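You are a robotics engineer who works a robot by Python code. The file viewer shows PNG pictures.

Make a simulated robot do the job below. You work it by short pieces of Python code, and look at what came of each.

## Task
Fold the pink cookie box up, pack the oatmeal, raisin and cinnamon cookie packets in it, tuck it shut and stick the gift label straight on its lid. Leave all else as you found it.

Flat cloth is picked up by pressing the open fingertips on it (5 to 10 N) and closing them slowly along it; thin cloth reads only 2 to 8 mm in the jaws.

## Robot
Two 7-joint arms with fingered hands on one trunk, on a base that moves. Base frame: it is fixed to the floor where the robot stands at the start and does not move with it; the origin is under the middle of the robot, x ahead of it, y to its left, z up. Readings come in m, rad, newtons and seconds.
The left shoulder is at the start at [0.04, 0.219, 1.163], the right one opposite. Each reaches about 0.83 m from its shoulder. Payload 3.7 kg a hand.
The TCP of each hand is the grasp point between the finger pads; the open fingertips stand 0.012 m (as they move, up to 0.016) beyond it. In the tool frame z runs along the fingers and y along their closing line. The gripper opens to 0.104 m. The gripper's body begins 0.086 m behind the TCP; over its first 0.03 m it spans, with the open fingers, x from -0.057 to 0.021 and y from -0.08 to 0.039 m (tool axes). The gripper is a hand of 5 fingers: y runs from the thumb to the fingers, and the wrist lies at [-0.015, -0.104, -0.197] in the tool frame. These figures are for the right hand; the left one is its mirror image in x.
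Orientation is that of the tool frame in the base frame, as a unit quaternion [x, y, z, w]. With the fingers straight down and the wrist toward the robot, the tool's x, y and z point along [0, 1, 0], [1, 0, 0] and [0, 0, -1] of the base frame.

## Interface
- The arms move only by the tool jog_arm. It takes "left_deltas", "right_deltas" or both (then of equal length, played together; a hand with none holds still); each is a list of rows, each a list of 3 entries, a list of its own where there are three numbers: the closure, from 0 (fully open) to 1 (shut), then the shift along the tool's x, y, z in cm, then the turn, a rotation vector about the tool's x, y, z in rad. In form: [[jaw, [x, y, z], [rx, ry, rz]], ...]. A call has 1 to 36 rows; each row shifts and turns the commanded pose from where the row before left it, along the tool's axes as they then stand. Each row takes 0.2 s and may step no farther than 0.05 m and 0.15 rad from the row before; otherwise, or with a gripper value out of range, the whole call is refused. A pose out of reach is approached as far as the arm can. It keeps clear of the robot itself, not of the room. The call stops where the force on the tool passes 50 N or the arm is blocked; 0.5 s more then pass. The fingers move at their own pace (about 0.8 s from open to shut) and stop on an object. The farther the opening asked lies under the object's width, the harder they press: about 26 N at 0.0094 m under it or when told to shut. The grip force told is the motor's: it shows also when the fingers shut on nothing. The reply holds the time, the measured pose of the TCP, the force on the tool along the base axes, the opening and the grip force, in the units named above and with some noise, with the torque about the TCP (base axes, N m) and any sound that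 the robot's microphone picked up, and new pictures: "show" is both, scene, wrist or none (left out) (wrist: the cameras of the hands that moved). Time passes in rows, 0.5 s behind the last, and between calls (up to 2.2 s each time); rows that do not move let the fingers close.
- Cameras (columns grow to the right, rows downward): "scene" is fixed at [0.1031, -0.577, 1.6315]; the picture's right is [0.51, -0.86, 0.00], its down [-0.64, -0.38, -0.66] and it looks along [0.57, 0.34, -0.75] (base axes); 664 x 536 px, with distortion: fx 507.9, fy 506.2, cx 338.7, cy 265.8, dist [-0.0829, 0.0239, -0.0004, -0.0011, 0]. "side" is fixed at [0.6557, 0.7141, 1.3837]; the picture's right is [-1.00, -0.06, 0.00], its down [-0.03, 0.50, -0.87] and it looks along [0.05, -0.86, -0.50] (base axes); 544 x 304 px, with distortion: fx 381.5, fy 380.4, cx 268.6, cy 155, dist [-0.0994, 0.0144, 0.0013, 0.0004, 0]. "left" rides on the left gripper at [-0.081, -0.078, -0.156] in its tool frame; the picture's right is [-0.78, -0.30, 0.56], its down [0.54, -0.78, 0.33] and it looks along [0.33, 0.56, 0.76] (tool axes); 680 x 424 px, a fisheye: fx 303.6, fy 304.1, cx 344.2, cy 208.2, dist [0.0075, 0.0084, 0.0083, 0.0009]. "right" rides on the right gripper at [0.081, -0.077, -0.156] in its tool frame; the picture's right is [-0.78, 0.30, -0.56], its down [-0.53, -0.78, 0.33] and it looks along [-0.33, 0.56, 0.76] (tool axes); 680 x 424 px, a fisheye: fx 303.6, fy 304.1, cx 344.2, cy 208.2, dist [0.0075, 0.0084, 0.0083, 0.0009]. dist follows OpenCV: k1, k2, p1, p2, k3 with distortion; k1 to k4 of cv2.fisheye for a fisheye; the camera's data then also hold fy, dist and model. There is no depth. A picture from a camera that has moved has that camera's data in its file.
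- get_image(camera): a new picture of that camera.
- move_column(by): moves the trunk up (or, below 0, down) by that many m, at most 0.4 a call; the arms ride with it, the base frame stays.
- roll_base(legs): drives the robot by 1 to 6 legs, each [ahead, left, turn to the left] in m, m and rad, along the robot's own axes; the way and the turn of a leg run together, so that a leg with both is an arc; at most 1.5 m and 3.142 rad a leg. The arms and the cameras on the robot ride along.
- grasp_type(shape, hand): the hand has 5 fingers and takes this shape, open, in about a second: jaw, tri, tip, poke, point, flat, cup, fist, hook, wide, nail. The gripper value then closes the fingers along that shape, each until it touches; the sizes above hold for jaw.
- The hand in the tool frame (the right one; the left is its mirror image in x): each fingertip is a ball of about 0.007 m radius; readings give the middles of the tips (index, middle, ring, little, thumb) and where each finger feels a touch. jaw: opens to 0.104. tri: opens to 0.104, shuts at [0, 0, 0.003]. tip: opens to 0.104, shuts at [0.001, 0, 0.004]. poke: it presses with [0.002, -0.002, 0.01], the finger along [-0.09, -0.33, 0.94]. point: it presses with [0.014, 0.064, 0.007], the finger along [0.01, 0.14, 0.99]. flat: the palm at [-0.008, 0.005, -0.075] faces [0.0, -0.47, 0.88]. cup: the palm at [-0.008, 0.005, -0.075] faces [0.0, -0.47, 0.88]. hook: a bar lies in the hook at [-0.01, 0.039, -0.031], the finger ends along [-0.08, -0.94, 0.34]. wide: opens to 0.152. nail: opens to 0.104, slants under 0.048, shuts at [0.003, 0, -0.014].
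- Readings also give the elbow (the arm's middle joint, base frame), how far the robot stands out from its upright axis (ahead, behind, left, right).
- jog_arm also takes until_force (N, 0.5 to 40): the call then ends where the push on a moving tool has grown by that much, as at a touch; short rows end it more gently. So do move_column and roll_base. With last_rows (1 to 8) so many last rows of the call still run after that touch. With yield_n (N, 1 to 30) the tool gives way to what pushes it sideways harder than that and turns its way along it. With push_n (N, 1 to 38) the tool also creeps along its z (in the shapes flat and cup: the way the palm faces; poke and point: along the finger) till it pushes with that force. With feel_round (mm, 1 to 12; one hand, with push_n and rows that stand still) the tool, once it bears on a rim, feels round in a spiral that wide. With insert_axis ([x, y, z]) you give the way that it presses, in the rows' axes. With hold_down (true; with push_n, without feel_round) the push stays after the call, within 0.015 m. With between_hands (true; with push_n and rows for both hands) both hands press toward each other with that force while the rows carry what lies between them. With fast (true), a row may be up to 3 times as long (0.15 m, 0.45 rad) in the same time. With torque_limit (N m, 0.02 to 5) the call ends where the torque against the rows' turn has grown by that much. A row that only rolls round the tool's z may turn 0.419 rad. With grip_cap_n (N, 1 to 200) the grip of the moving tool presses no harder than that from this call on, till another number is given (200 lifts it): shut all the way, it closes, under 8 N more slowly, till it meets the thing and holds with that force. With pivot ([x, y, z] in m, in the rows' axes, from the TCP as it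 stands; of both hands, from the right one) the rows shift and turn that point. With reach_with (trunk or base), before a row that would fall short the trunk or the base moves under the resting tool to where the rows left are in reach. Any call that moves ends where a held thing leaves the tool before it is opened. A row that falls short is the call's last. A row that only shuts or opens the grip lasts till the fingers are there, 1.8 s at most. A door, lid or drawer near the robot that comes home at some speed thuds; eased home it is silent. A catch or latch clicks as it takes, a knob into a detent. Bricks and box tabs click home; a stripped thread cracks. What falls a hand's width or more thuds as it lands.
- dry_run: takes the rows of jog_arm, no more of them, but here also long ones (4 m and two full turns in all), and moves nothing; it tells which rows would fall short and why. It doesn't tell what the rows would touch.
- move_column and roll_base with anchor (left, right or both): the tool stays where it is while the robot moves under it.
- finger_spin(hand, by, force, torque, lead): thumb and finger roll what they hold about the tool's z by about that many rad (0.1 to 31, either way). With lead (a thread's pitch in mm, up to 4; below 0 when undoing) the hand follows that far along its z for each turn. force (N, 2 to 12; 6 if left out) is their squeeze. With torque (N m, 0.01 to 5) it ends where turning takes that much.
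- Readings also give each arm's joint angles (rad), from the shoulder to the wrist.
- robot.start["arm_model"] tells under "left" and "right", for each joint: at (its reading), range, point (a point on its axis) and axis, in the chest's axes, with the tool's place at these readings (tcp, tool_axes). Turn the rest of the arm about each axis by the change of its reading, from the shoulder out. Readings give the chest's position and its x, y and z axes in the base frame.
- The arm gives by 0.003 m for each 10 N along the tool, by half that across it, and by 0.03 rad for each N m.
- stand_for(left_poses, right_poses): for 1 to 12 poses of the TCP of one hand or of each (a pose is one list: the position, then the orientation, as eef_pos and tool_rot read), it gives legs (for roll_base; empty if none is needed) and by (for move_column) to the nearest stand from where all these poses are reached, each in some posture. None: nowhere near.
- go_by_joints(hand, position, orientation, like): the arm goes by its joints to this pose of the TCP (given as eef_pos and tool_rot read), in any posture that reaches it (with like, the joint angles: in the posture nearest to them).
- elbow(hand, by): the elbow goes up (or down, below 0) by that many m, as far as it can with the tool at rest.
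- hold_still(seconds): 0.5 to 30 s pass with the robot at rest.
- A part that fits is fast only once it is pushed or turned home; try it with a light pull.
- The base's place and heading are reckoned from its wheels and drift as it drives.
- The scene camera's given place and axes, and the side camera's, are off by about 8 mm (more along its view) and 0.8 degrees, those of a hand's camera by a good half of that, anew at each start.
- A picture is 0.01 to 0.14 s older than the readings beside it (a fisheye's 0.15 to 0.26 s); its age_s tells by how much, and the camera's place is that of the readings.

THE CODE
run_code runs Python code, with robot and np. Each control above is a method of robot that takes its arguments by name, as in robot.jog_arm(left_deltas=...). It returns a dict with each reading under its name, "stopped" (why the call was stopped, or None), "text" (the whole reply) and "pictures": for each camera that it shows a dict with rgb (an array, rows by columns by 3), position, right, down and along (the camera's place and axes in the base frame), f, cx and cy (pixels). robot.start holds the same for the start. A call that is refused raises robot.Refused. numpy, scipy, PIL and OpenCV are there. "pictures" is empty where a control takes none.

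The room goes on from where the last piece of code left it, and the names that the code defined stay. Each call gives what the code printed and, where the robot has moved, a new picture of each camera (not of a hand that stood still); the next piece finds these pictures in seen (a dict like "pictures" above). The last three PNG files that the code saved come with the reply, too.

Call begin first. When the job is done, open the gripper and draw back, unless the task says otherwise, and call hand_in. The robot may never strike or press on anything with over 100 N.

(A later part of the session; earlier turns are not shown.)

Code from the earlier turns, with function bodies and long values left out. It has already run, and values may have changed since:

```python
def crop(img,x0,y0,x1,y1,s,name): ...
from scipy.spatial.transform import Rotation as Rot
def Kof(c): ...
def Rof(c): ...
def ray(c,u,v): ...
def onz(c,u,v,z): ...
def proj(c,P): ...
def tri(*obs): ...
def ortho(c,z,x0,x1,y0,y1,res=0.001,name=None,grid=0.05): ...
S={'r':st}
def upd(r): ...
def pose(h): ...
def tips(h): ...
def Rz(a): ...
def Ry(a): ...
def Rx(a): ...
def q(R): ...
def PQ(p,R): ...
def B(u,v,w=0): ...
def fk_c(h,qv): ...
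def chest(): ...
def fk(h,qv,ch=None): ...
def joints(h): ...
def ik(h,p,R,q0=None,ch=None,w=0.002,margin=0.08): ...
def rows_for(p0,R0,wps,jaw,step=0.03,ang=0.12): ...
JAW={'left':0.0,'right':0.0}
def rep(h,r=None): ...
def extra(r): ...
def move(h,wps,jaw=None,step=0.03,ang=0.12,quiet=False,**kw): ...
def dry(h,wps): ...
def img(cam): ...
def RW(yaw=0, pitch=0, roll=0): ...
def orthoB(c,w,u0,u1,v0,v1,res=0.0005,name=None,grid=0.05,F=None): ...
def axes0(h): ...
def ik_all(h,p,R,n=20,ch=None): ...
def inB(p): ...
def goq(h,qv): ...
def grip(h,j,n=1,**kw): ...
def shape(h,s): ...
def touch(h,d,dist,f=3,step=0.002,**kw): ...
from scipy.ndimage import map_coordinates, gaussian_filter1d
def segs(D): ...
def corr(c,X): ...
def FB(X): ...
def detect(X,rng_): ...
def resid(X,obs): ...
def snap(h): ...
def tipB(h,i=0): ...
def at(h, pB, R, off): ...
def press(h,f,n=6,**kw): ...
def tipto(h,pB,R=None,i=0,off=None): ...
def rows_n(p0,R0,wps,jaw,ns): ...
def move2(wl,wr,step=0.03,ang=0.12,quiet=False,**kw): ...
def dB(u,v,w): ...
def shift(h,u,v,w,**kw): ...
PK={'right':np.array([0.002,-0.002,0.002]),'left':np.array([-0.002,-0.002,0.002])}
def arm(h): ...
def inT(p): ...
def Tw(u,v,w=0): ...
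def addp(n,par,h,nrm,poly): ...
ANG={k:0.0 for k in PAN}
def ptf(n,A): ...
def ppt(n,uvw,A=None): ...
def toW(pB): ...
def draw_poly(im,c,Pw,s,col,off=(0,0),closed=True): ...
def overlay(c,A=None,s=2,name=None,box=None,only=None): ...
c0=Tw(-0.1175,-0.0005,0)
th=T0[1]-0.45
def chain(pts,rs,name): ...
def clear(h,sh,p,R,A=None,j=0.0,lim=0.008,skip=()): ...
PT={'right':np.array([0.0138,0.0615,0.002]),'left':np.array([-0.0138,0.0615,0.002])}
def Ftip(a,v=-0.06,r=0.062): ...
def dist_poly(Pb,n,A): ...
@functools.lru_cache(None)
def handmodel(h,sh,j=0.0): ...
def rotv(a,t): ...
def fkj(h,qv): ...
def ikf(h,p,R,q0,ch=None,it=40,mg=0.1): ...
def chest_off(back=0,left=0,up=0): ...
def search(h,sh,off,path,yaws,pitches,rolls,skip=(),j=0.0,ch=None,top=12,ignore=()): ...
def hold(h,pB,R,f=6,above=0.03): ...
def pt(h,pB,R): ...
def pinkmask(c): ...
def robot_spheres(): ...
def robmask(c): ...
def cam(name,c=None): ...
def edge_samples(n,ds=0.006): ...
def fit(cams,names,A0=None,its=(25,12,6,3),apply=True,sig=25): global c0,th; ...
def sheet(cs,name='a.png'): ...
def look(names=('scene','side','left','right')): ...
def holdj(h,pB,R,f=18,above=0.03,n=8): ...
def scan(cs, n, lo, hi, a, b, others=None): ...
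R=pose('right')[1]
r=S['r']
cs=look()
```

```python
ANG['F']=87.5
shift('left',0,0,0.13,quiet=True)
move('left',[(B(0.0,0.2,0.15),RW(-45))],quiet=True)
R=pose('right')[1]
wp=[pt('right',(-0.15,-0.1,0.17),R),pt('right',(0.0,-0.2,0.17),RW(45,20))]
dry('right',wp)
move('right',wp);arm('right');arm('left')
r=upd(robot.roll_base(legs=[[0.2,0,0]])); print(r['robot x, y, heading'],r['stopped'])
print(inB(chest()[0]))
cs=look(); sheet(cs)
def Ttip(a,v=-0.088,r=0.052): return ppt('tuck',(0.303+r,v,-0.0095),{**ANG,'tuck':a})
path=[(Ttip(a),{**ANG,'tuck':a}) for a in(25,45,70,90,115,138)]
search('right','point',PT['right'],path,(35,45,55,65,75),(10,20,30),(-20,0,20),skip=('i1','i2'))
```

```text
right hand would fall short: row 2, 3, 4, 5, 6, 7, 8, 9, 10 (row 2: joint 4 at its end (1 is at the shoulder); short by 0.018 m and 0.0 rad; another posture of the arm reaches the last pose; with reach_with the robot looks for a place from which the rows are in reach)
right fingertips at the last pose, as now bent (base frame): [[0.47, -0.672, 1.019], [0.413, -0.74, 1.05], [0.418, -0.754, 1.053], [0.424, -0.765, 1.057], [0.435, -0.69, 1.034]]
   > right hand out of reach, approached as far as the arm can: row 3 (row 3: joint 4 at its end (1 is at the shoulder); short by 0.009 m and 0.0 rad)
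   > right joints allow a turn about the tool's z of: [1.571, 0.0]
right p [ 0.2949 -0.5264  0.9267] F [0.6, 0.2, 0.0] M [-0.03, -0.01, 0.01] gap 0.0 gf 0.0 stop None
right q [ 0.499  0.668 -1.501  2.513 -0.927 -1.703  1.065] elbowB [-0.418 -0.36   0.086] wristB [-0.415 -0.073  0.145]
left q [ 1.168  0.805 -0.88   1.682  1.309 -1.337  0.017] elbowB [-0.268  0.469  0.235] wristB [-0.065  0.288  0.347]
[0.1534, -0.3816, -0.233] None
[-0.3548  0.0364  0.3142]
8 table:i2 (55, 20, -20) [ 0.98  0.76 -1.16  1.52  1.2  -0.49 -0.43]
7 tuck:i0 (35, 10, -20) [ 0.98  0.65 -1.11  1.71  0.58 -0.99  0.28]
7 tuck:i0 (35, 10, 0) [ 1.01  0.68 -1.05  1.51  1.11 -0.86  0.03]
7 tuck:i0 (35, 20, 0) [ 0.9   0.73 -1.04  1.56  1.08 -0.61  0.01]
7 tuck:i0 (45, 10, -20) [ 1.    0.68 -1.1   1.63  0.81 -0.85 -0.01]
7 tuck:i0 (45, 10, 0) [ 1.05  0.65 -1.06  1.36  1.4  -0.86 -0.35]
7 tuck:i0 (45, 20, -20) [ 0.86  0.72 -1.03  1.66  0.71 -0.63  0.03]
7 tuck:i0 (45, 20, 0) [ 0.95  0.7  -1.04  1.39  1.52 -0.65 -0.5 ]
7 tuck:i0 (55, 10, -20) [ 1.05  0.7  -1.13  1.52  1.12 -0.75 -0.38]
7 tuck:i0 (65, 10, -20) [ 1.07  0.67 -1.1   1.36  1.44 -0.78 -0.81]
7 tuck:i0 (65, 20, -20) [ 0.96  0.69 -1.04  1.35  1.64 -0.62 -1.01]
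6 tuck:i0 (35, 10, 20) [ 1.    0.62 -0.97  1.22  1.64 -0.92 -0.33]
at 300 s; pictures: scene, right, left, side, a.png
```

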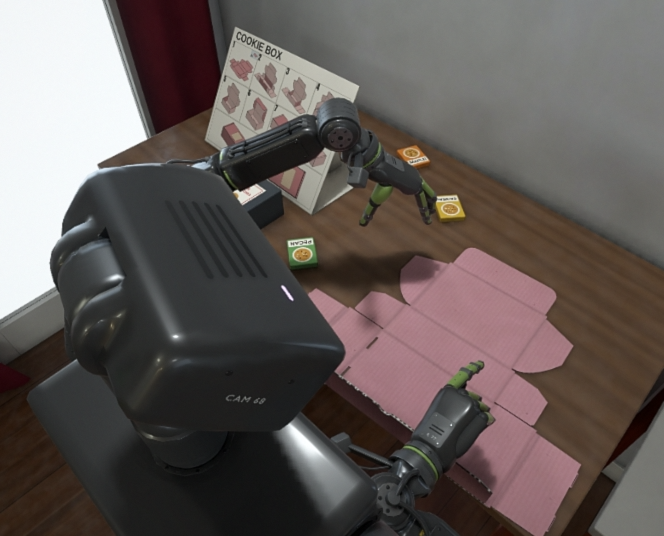

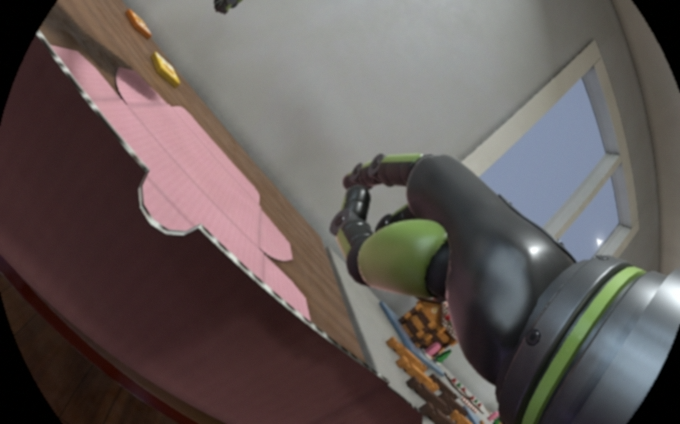

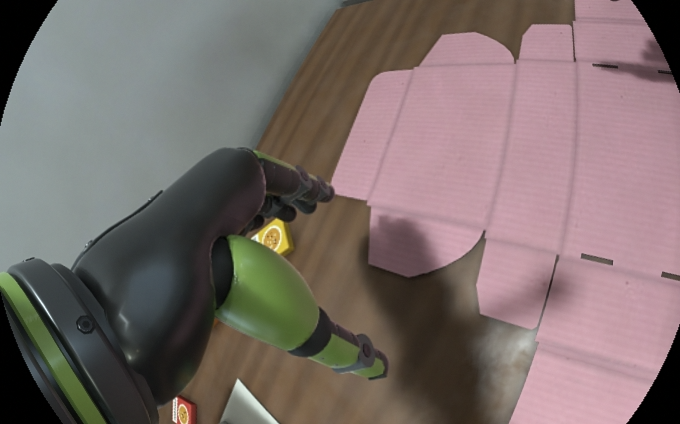

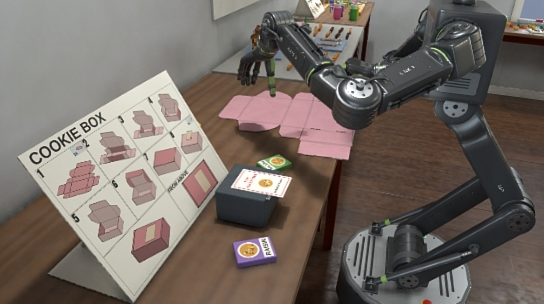

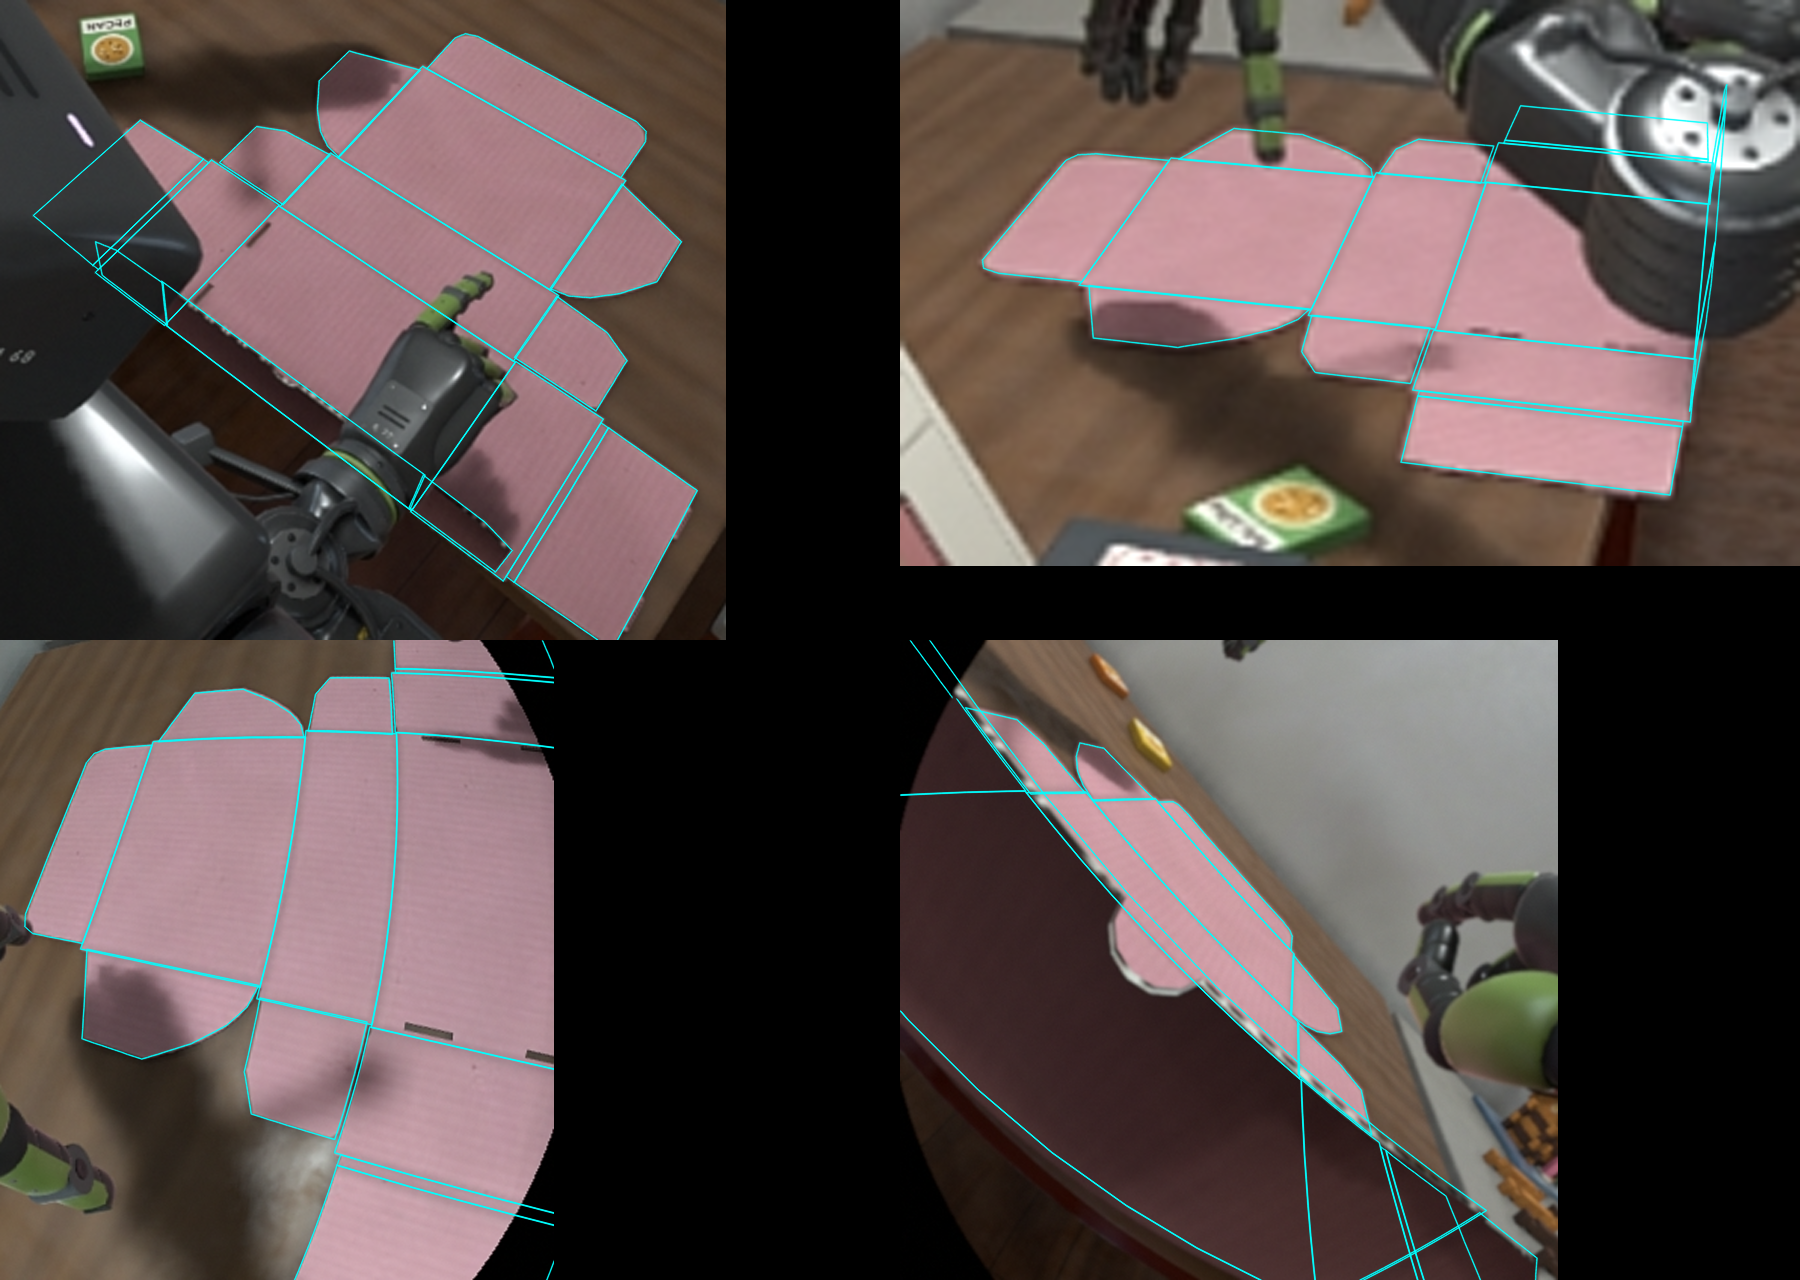

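```python
class Short(Exception): pass
def go(h,wps,tol=0.007,**kw):
    kw.setdefault('quiet',True); r=move(h,wps,**kw); p,R=pose(h); Rt=None
    for w in wps:
        if w[1] is not None: Rt=w[1]
    e=np.linalg.norm(p-wps[-1][0]); ea=0 if Rt is None else np.linalg.norm(Rot.from_matrix(R.T@Rt).as_rotvec())
    for l in r['text'].split('\n'):
        if any(k in l.lower() for k in('sound','click','thud','crack','microph','heard')): print('  SOUND',l)
    if r['stopped'] or 'out of reach' in r['text'] or e>tol or ea>0.06:
        extra(r);rep(h);arm(h); raise Short('%s off by %.4f m %.3f rad'%(h,e,ea))
    return r
R=RW(45,15,-10)
wp=[pt('right',(0.15,-0.12,0.17),pose('right')[1]),pt('right',(0.25,-0.16,0.15),RW(30,25,-10)),pt('right',(0.33,-0.14,0.08),R)]
r=dry('right',wp)
if 'would fall short' not in r['text']:
    go('right',wp); arm('right')
shape('left','poke')
Rl=RW(-80,0)
wp=[(at('left',(0.05,0.24,0.1),RW(-60),PK['left']),RW(-60)),(at('left',(-0.061,0.245,0.03),Rl,PK['left']),Rl)]
print(clear('left','poke',at('left',(-0.061,0.245,0.0),Rl,PK['left']),Rl,lim=0.03))
r=dry('left',wp)
```

```text
every row is in reach
right fingertips at the last pose, as now bent (base frame): [[0.807, -0.667, 0.93], [0.746, -0.726, 0.97], [0.75, -0.74, 0.976], [0.755, -0.75, 0.983], [0.771, -0.681, 0.946]]
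right q [ 1.321  0.712 -1.401  1.237  1.614 -0.604 -0.494] elbowB [-0.1   -0.393  0.255] wristB [ 0.172 -0.285  0.235]
{'eFL': ('i0', 24), 'sL': ('i1', 25), 'iL': ('i2', -7), 'table': ('i2', 14)}
every row is in reach
left fingertips at the last pose, as now bent (base frame): [[0.485, -0.226, 0.871], [0.496, -0.219, 0.921], [0.512, -0.215, 0.924], [0.525, -0.214, 0.931], [0.476, -0.224, 0.911]]
at 305 s; pictures: scene, right, left, side
```

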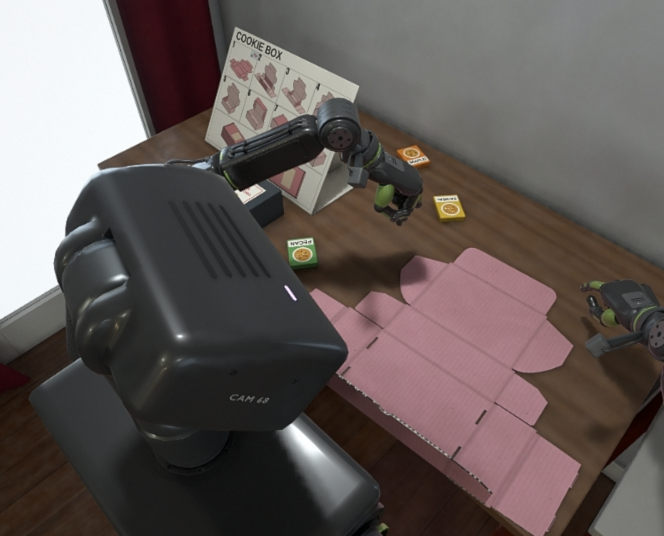

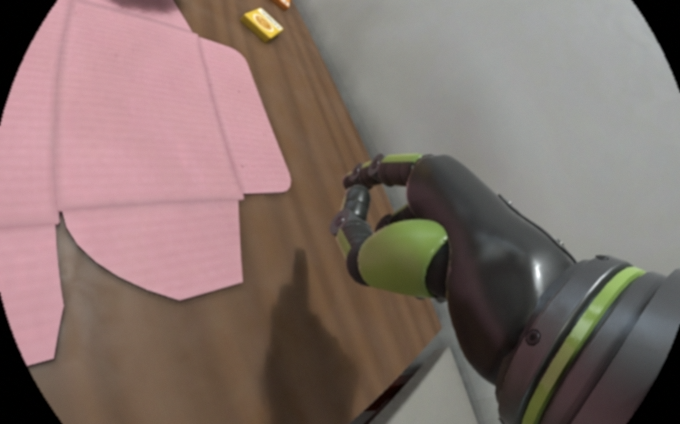

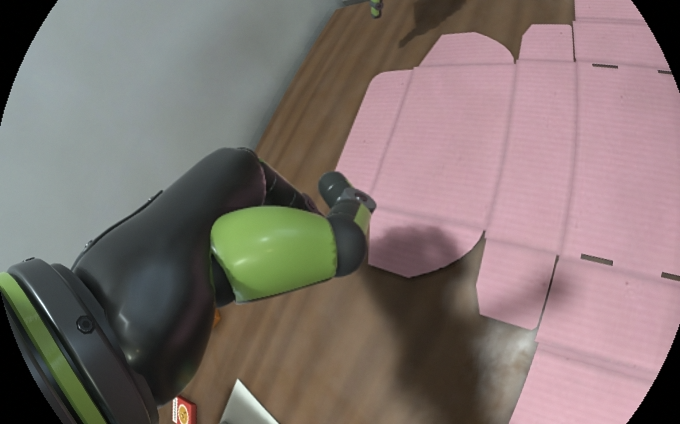

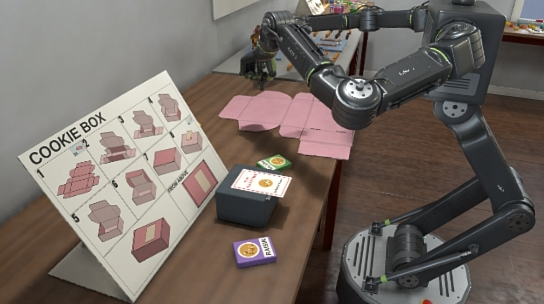

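```python
print(S['r']['left_fingertips'])
for Rr in((45,15,-10),(55,20,-20),(60,15,-10),(65,20,-20)):
    R=RW(*Rr); print(Rr,[clear('right','point',at('right',pB,R,PT['right']),R,{**ANG,'K':k},lim=0.012) for pB,k in(((0.352,-0.125,0.012),6),((0.355,-0.088,0.012),6),((0.355,-0.088,0.012),9))],ikf('right',at('right',Ttip(25),R,PT['right']),R,joints('right')))
go('left',wp); arm('left'); print(tipB('left'))
touch('left',[0,0,-1],0.03,1.5); print(tipB('left'))
shift('left',0,0,-0.004,step=0.001); print(tipB('left'))
cs=look();sheet(cs)
```

```text
[[-0.0015, 0.003, 0.0042], [0.0088, -0.0041, -0.046], [0.0248, -0.0078, -0.0496], [0.0374, -0.0077, -0.0558], [-0.0106, 0.0011, -0.0357]]
(45, 15, -10) [{'table': ('i2', 6)}, {'lid': ('t1', 4), 'tuck': ('i1', -7), 'dR': ('t1', 5), 'table': ('i2', 6)}, {'lid': ('t1', 5), 'tuck': ('i0', -8), 'dR': ('t1', -2), 'table': ('i2', 6)}] (array([ 1.2256,  0.5004, -1.4146,  1.0067,  1.6144, -0.5014, -0.5766]), 0.000214184729131087)
(55, 20, -20) [{'dR': ('t0', 8), 'table': ('i2', 6)}, {'lid': ('t1', 9), 'tuck': ('i1', -8), 'dR': ('t0', 1), 'table': ('i2', 6)}, {'tuck': ('i0', -9), 'dR': ('t0', -4), 'table': ('i2', 6)}] (array([ 1.1278,  0.5103, -1.2914,  0.9966,  1.757 , -0.4259, -1.0023]), 0.00018348532266961083)
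(60, 15, -10) [{'table': ('i2', 6)}, {'tuck': ('i1', -7), 'table': ('i2', 6)}, {'tuck': ('i0', -8), 'table': ('i2', 6)}] (array([ 1.2247,  0.3134, -1.1925,  0.5318,  1.9994, -0.8426, -1.3499]), 0.00017235786123874166)
(65, 20, -20) [{'table': ('i2', 6)}, {'tuck': ('i1', -9), 'dR': ('t0', 12), 'table': ('i2', 6)}, {'tuck': ('i0', -9), 'dR': ('t0', 9), 'table': ('i2', 6)}] (array([ 1.124 ,  0.3887, -1.1075,  0.6975,  2.0128, -0.7062, -1.5151]), 0.00010529336834373847)
left q [ 0.527  1.517 -0.862  2.361  1.67  -0.817 -0.653] elbowB [-0.254  0.566  0.291] wristB [-0.065  0.35   0.228]
[-0.0623  0.2441  0.0288]
   > left joints allow a turn about the tool's z of: [3.665, -0.524]
   > stopped in row 13 (left hand): the force on the tool changed by as much as was asked; the commanded pose now lies on the row's line, as far along as the tool got
left p [ 0.4882 -0.2228  0.8538] F [-0.5, -0.9, 0.1] M [-0.01, 0.0, 0.01] gap 0.0002 gf 0.1 stop stopped in row 13 (left hand): the force on the tool changed by as much as was asked; the commanded pose now lies on the row's line, as far along as the tool got
[-0.0619  0.2457  0.0094]
   > left_touch: [[-0.0057, 0.0019, 0.0092], -, -, -, -]
   > left joints allow a turn about the tool's z of: [3.665, -0.524]
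left p [ 0.4858 -0.2242  0.8541] F [-0.1, -0.4, 7.4] M [-0.03, 0.03, -0.02] gap 0.0002 gf 0.0 stop None
[-0.0636  0.2427  0.0092]
at 313 s; pictures: scene, left, side, a.png
```

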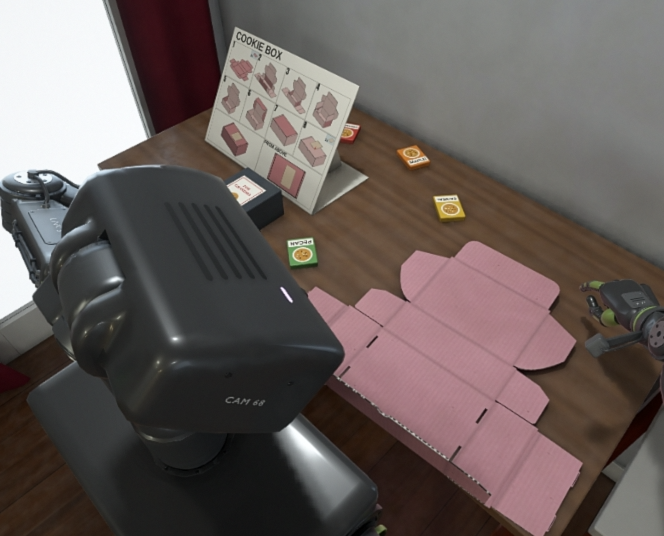

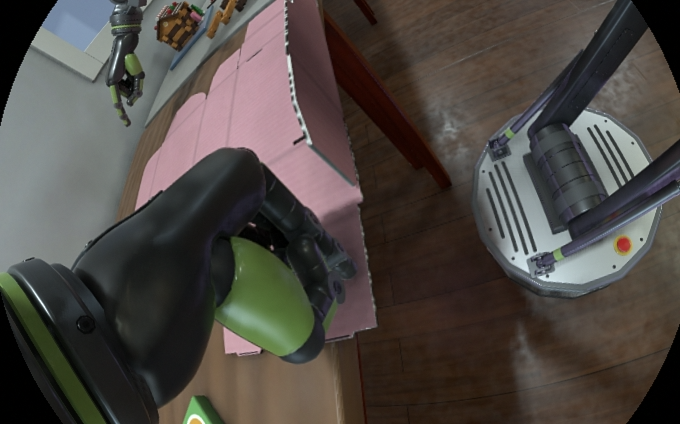

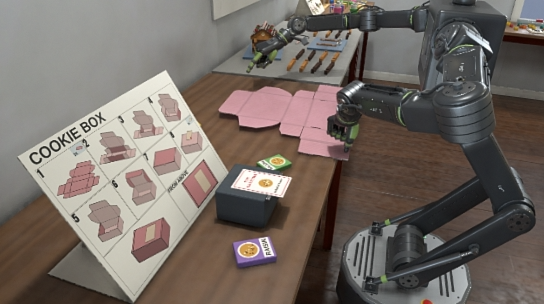

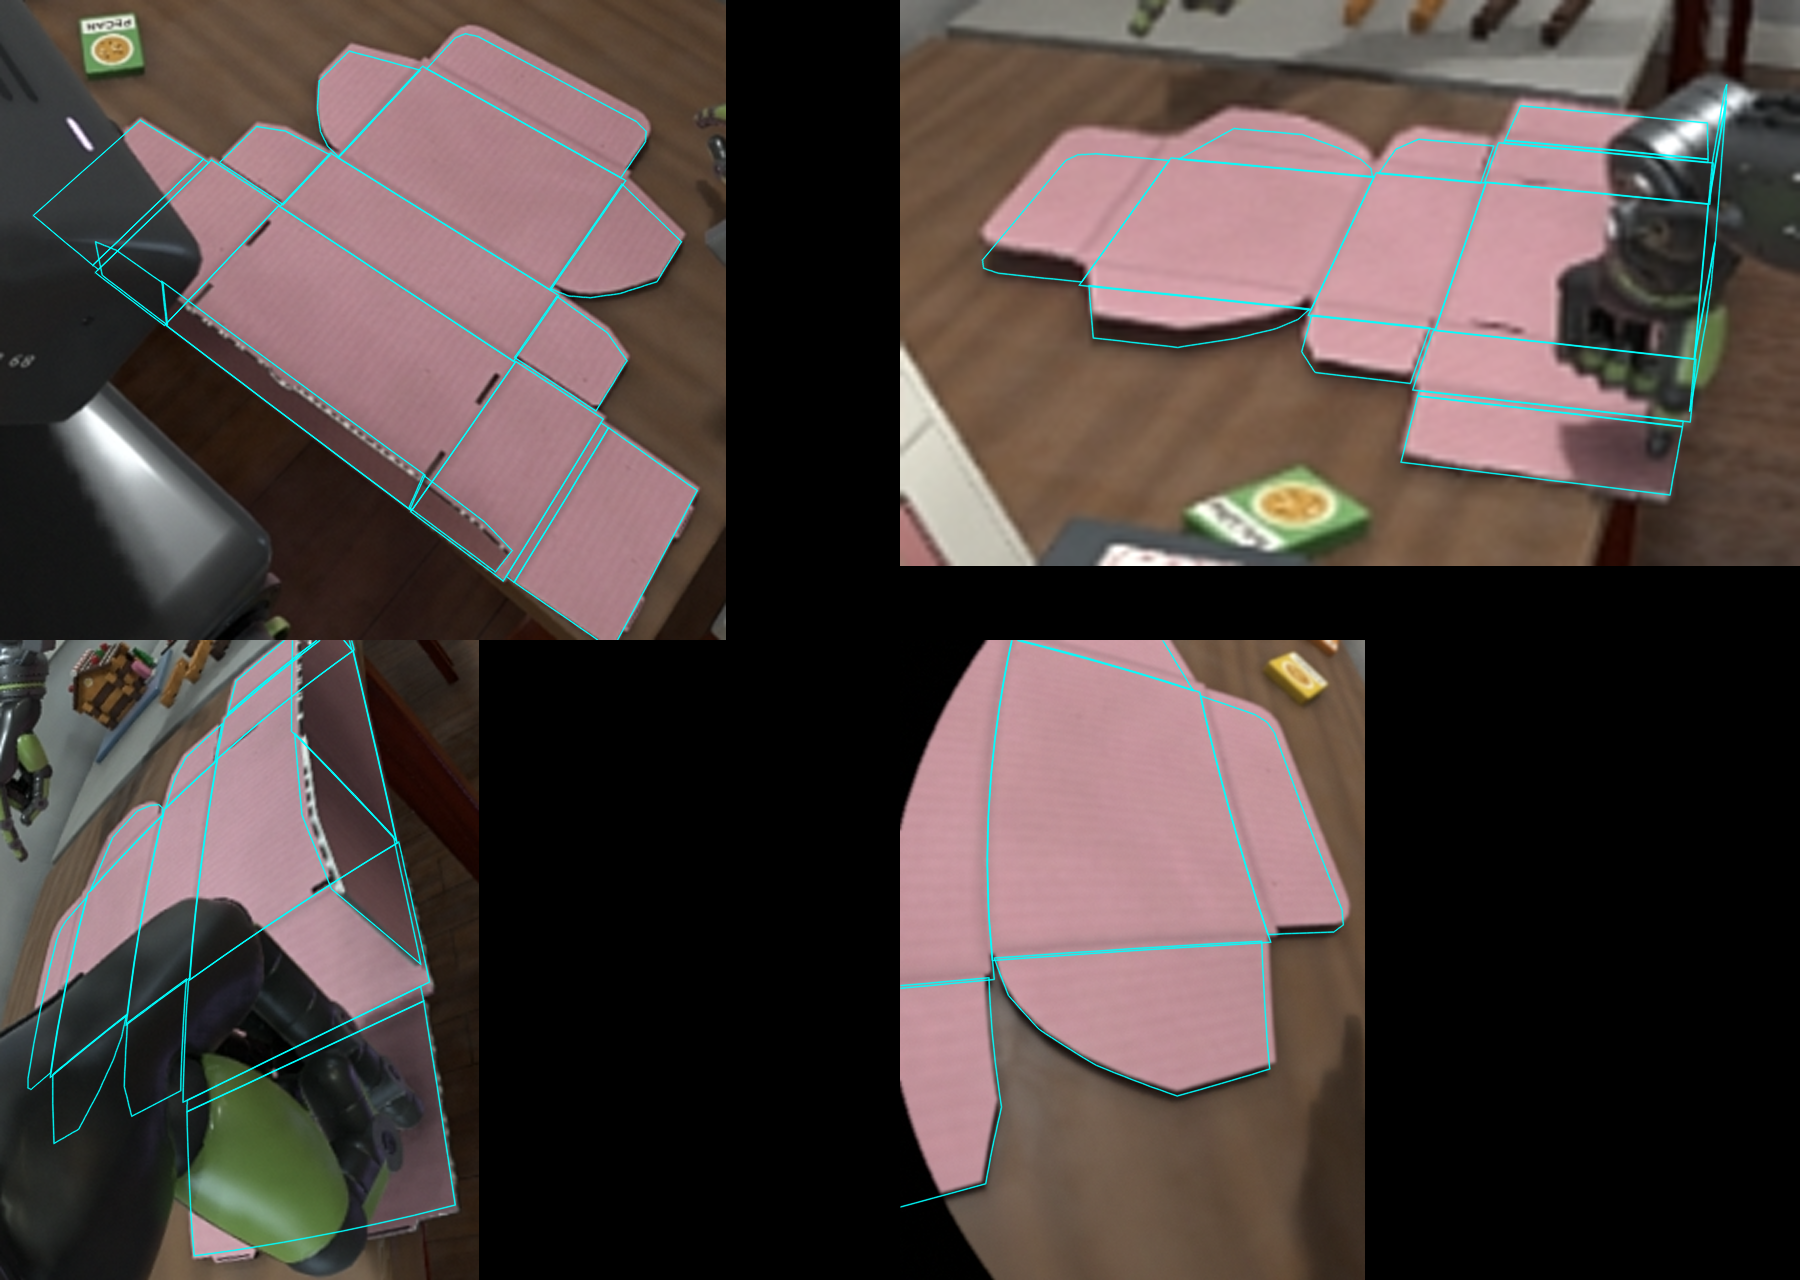

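```python
shift('left',0,0,-0.002,step=0.001,quiet=True)
R=RW(55,17,-12)
go('right',[pt('right',(0.352,-0.135,0.05),R)])
cs=look(('scene','side','right')); keep=(c0.copy(),th,dict(ANG))
fit(cs,['K'],apply=False)
go('right',[pt('right',(0.354,-0.128,0.010),R)],step=0.01); print(tipB('right'),S['r'].get('right_touch'))
cs=look();sheet(cs)
```

```text
fit {'K': (np.float64(13.4), np.float64(0.1))} n 452 med 0.7
[ 0.355  -0.1277  0.0107] None
at 318 s; pictures: scene, right, side, a.png
```

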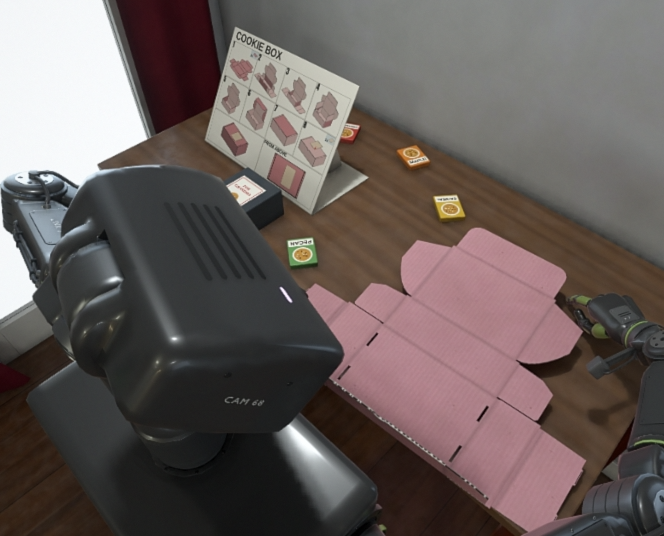

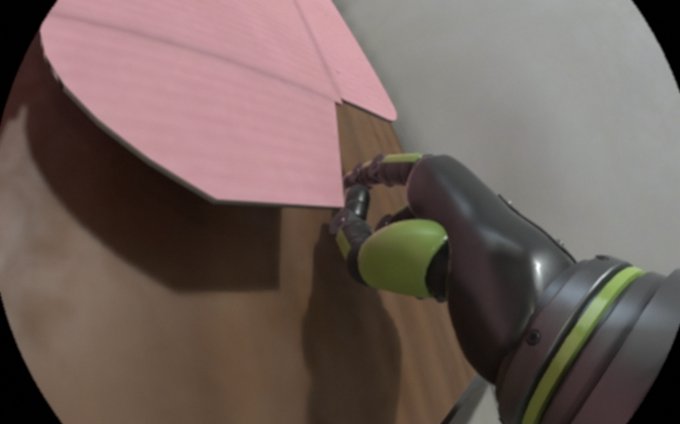

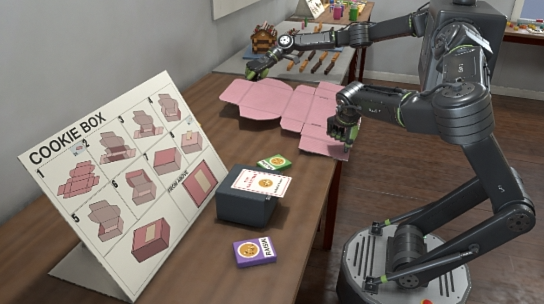

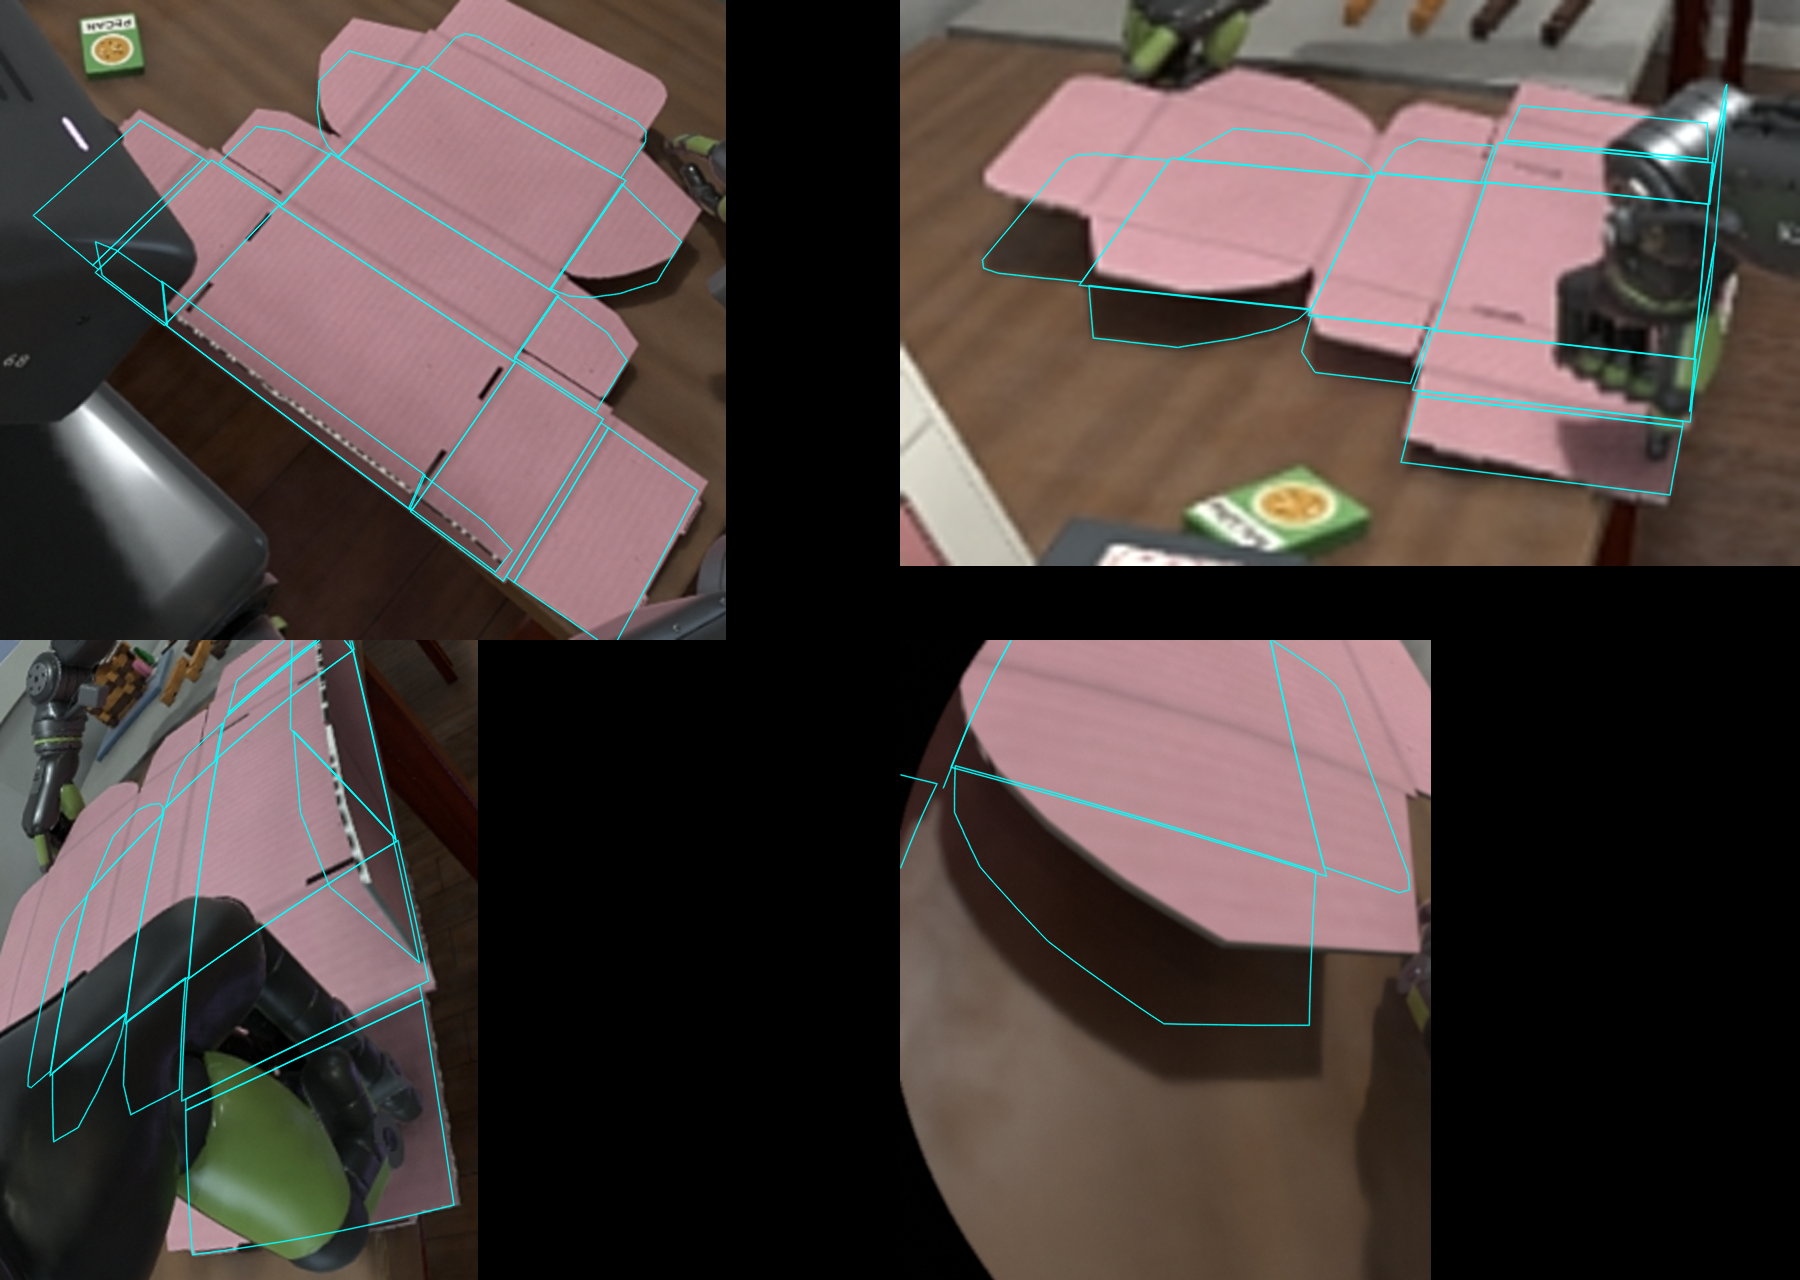

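```python
R=RW(56,27,-8)
print([clear('right','point',at('right',(0.358,-0.082,0.014),R,PT['right']),R,{**ANG,'K':k},lim=0.012) for k in(0,5,9,13)],ikf('right',at('right',(0.358,-0.082,0.014),R,PT['right']),R,joints('right')))
go('right',[pt('right',(0.358,-0.125,0.015),R),pt('right',(0.358,-0.082,0.014),R)],step=0.01); print(tipB('right'),S['r'].get('right_touch'));arm('right')
shift('left',0,0,0.008,step=0.0007,quiet=True); shift('left',0,0,0.03,quiet=True)
cs=look(); print(S['r'].get('right_touch'));fit(cs[:2],['u','v','yaw','K','lid'],apply=False);sheet(cs)
```

```text
[{'tuck': ('i2', 7), 'table': ('i2', 8)}, {'tuck': ('i1', -8), 'dR': ('t0', 8), 'table': ('i2', 8)}, {'tuck': ('i0', -8), 'dR': ('t0', 5), 'table': ('i2', 8)}, {'tuck': ('i0', 1), 'dR': ('t0', 4), 'table': ('i2', 8)}] (array([ 1.099 ,  0.3006, -0.975 ,  0.5095,  2.1058, -0.7913, -1.5285]), 0.00012927417679373517)
[ 0.359 -0.083  0.018] None
right q [ 1.084  0.321 -0.958  0.567  2.065 -0.775 -1.491] elbowB [-0.065 -0.288  0.181] wristB [ 0.222 -0.28   0.121]
None
fit {'u': (np.float64(7.0), np.float64(0.2)), 'v': (np.float64(15.6), np.float64(0.3)), 'yaw': (np.float64(2.5), np.float64(0.1)), 'K': (np.float64(-0.2), np.float64(0.4)), 'lid': (np.float64(0.3), np.float64(0.6))} n 524 med 0.18
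at 324 s; pictures: scene, right, left, side, a.png
```

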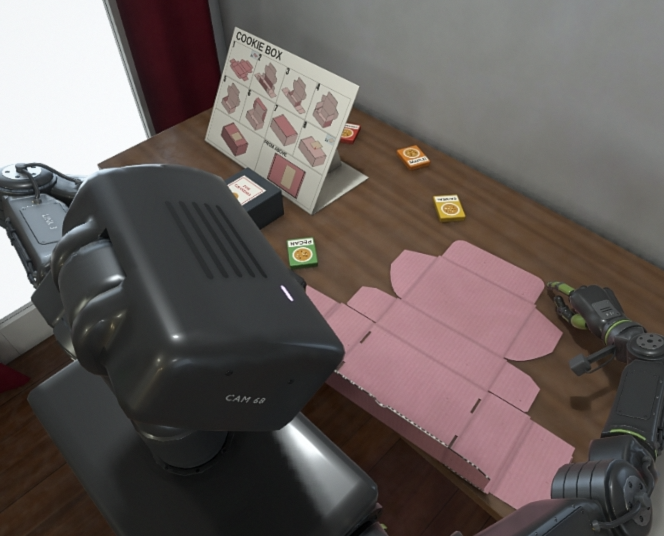

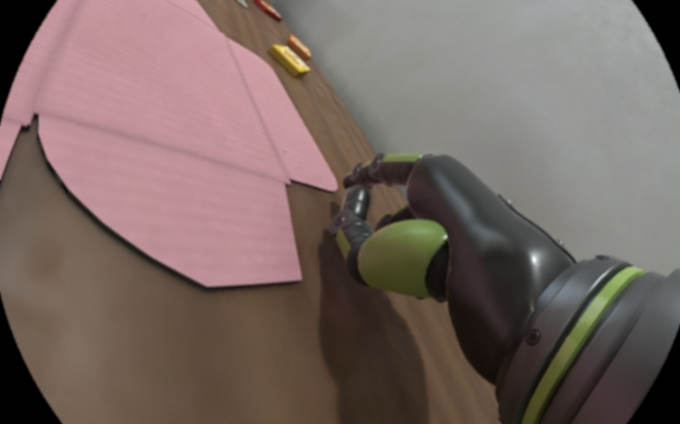

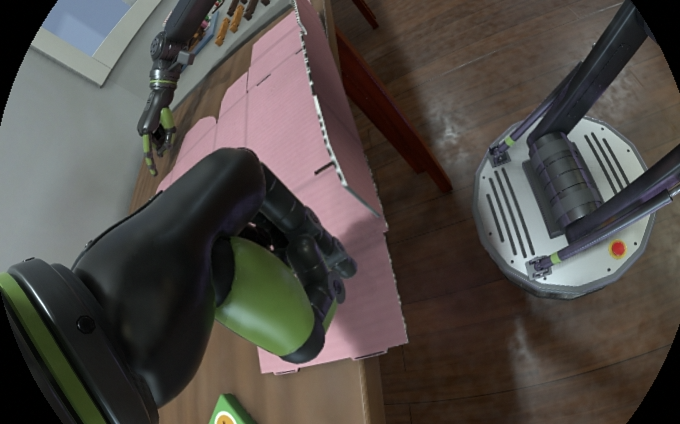

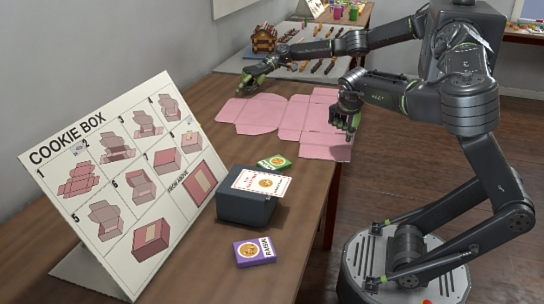

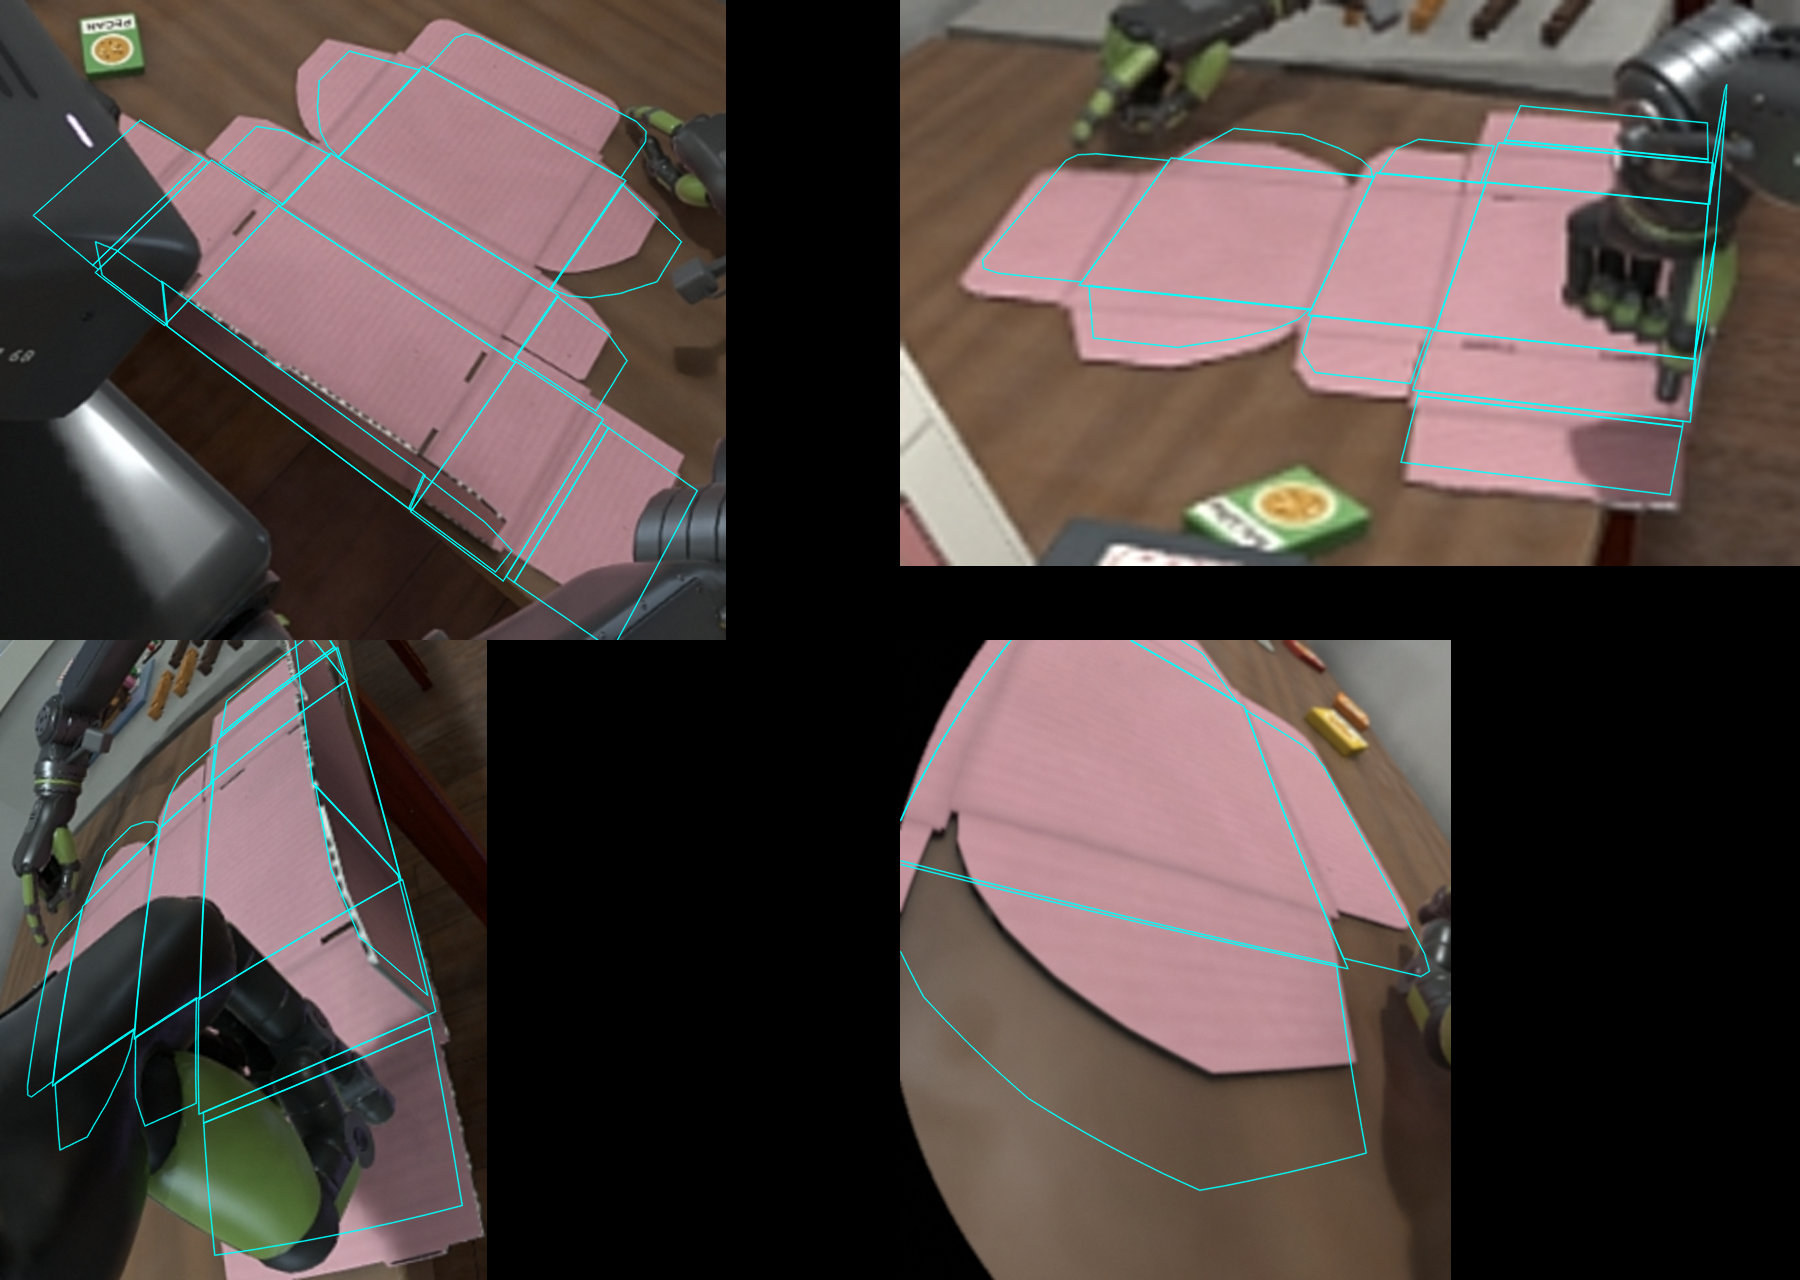

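```python
fit(cs[:2],['u','v','yaw'])
go('right',[pt('right',(0.30,-0.2,0.07),pose('right')[1])])
shape('right','flat'); print(S['r']['right_fingertips'])
FL={'right':np.array([0.0129,0.0942,-0.0204]),'left':np.array([-0.0129,0.0942,-0.0204])}
for Rr in((60,30,0),(70,30,0),(80,30,0),(70,34,0),(70,26,0)):
    R=RW(*Rr)
    for w in(0.02,0.028):
        pB=(0.215,-0.10,w); p=at('right',pB,R,FL['right']); Pm,rs,nm=handmodel('right','flat'); Pb=(p+Pm@R.T-c0)@Rz(th)
        ins=Pb[:,1]>-0.185
        print(Rr,w,'low',round((Pb[:,2]-rs).min(),4),nm[int(np.argmin(Pb[:,2]-rs))],'top',round((Pb[ins,2]+rs[ins]).max(),4),ikf('right',p,R,joints('right')))
```

```text
fit {'u': (np.float64(7.0), np.float64(0.2)), 'v': (np.float64(15.6), np.float64(0.3)), 'yaw': (np.float64(2.5), np.float64(0.1))} n 523 med 0.19
box in table frame [-0.1054  0.0084  0.    ] 6.61
[[0.0117, 0.0948, -0.0223], [-0.0108, 0.1034, -0.0182], [-0.032, 0.092, -0.0178], [-0.0524, 0.0656, -0.0265], [0.0413, 0.0562, -0.048]]
(60, 30, 0) 0.02 low 0.011 i2 top 0.0521 (array([ 0.7987,  0.6506, -0.9616,  1.115 ,  2.2026, -0.8174, -1.4514]), 0.00011444850113932069)
(60, 30, 0) 0.028 low 0.019 i2 top 0.0601 (array([ 0.8082,  0.6637, -0.9661,  1.139 ,  2.197 , -0.8129, -1.4261]), 0.00010062687189106058)
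(70, 30, 0) 0.02 low 0.011 i2 top 0.048 (array([ 0.9228,  0.5088, -0.9655,  0.7752,  2.2403, -1.1208, -1.641 ]), 0.0002974508773089398)
(70, 30, 0) 0.028 low 0.019 i2 top 0.056 (array([ 0.9278,  0.5239, -0.9674,  0.8073,  2.2376, -1.1143, -1.6156]), 0.00023504790192162856)
(80, 30, 0) 0.02 low 0.011 i2 top 0.0471 (array([ 1.1304,  0.2384, -0.9932,  0.1349,  2.225 , -1.4693, -1.9369]), 0.006922788713392097)
(80, 30, 0) 0.028 low 0.019 i2 top 0.0551 (array([ 1.1427,  0.2396, -0.995 ,  0.1349,  2.2249, -1.4819, -1.9248]), 0.004892983899883222)
(70, 34, 0) 0.02 low -0.0006 wrist1 top 0.0419 (array([ 0.9062,  0.4671, -0.9253,  0.6861,  2.2923, -1.1663, -1.7304]), 0.00010378467266170113)
(70, 34, 0) 0.028 low 0.0074 wrist1 top 0.0499 (array([ 0.9079,  0.4849, -0.9269,  0.7256,  2.2897, -1.1554, -1.7028]), 7.398363805225865e-05)
(70, 26, 0) 0.02 low 0.0107 i2 top 0.054 (array([ 0.95  ,  0.5409, -1.0092,  0.8433,  2.1872, -1.09  , -1.5548]), 0.0001563606738874365)
(70, 26, 0) 0.028 low 0.0187 i2 top 0.062 (array([ 0.9571,  0.5544, -1.0114,  0.871 ,  2.1844, -1.0864, -1.5308]), 0.00012506555489841012)
at 326 s; pictures: scene, right, side
```

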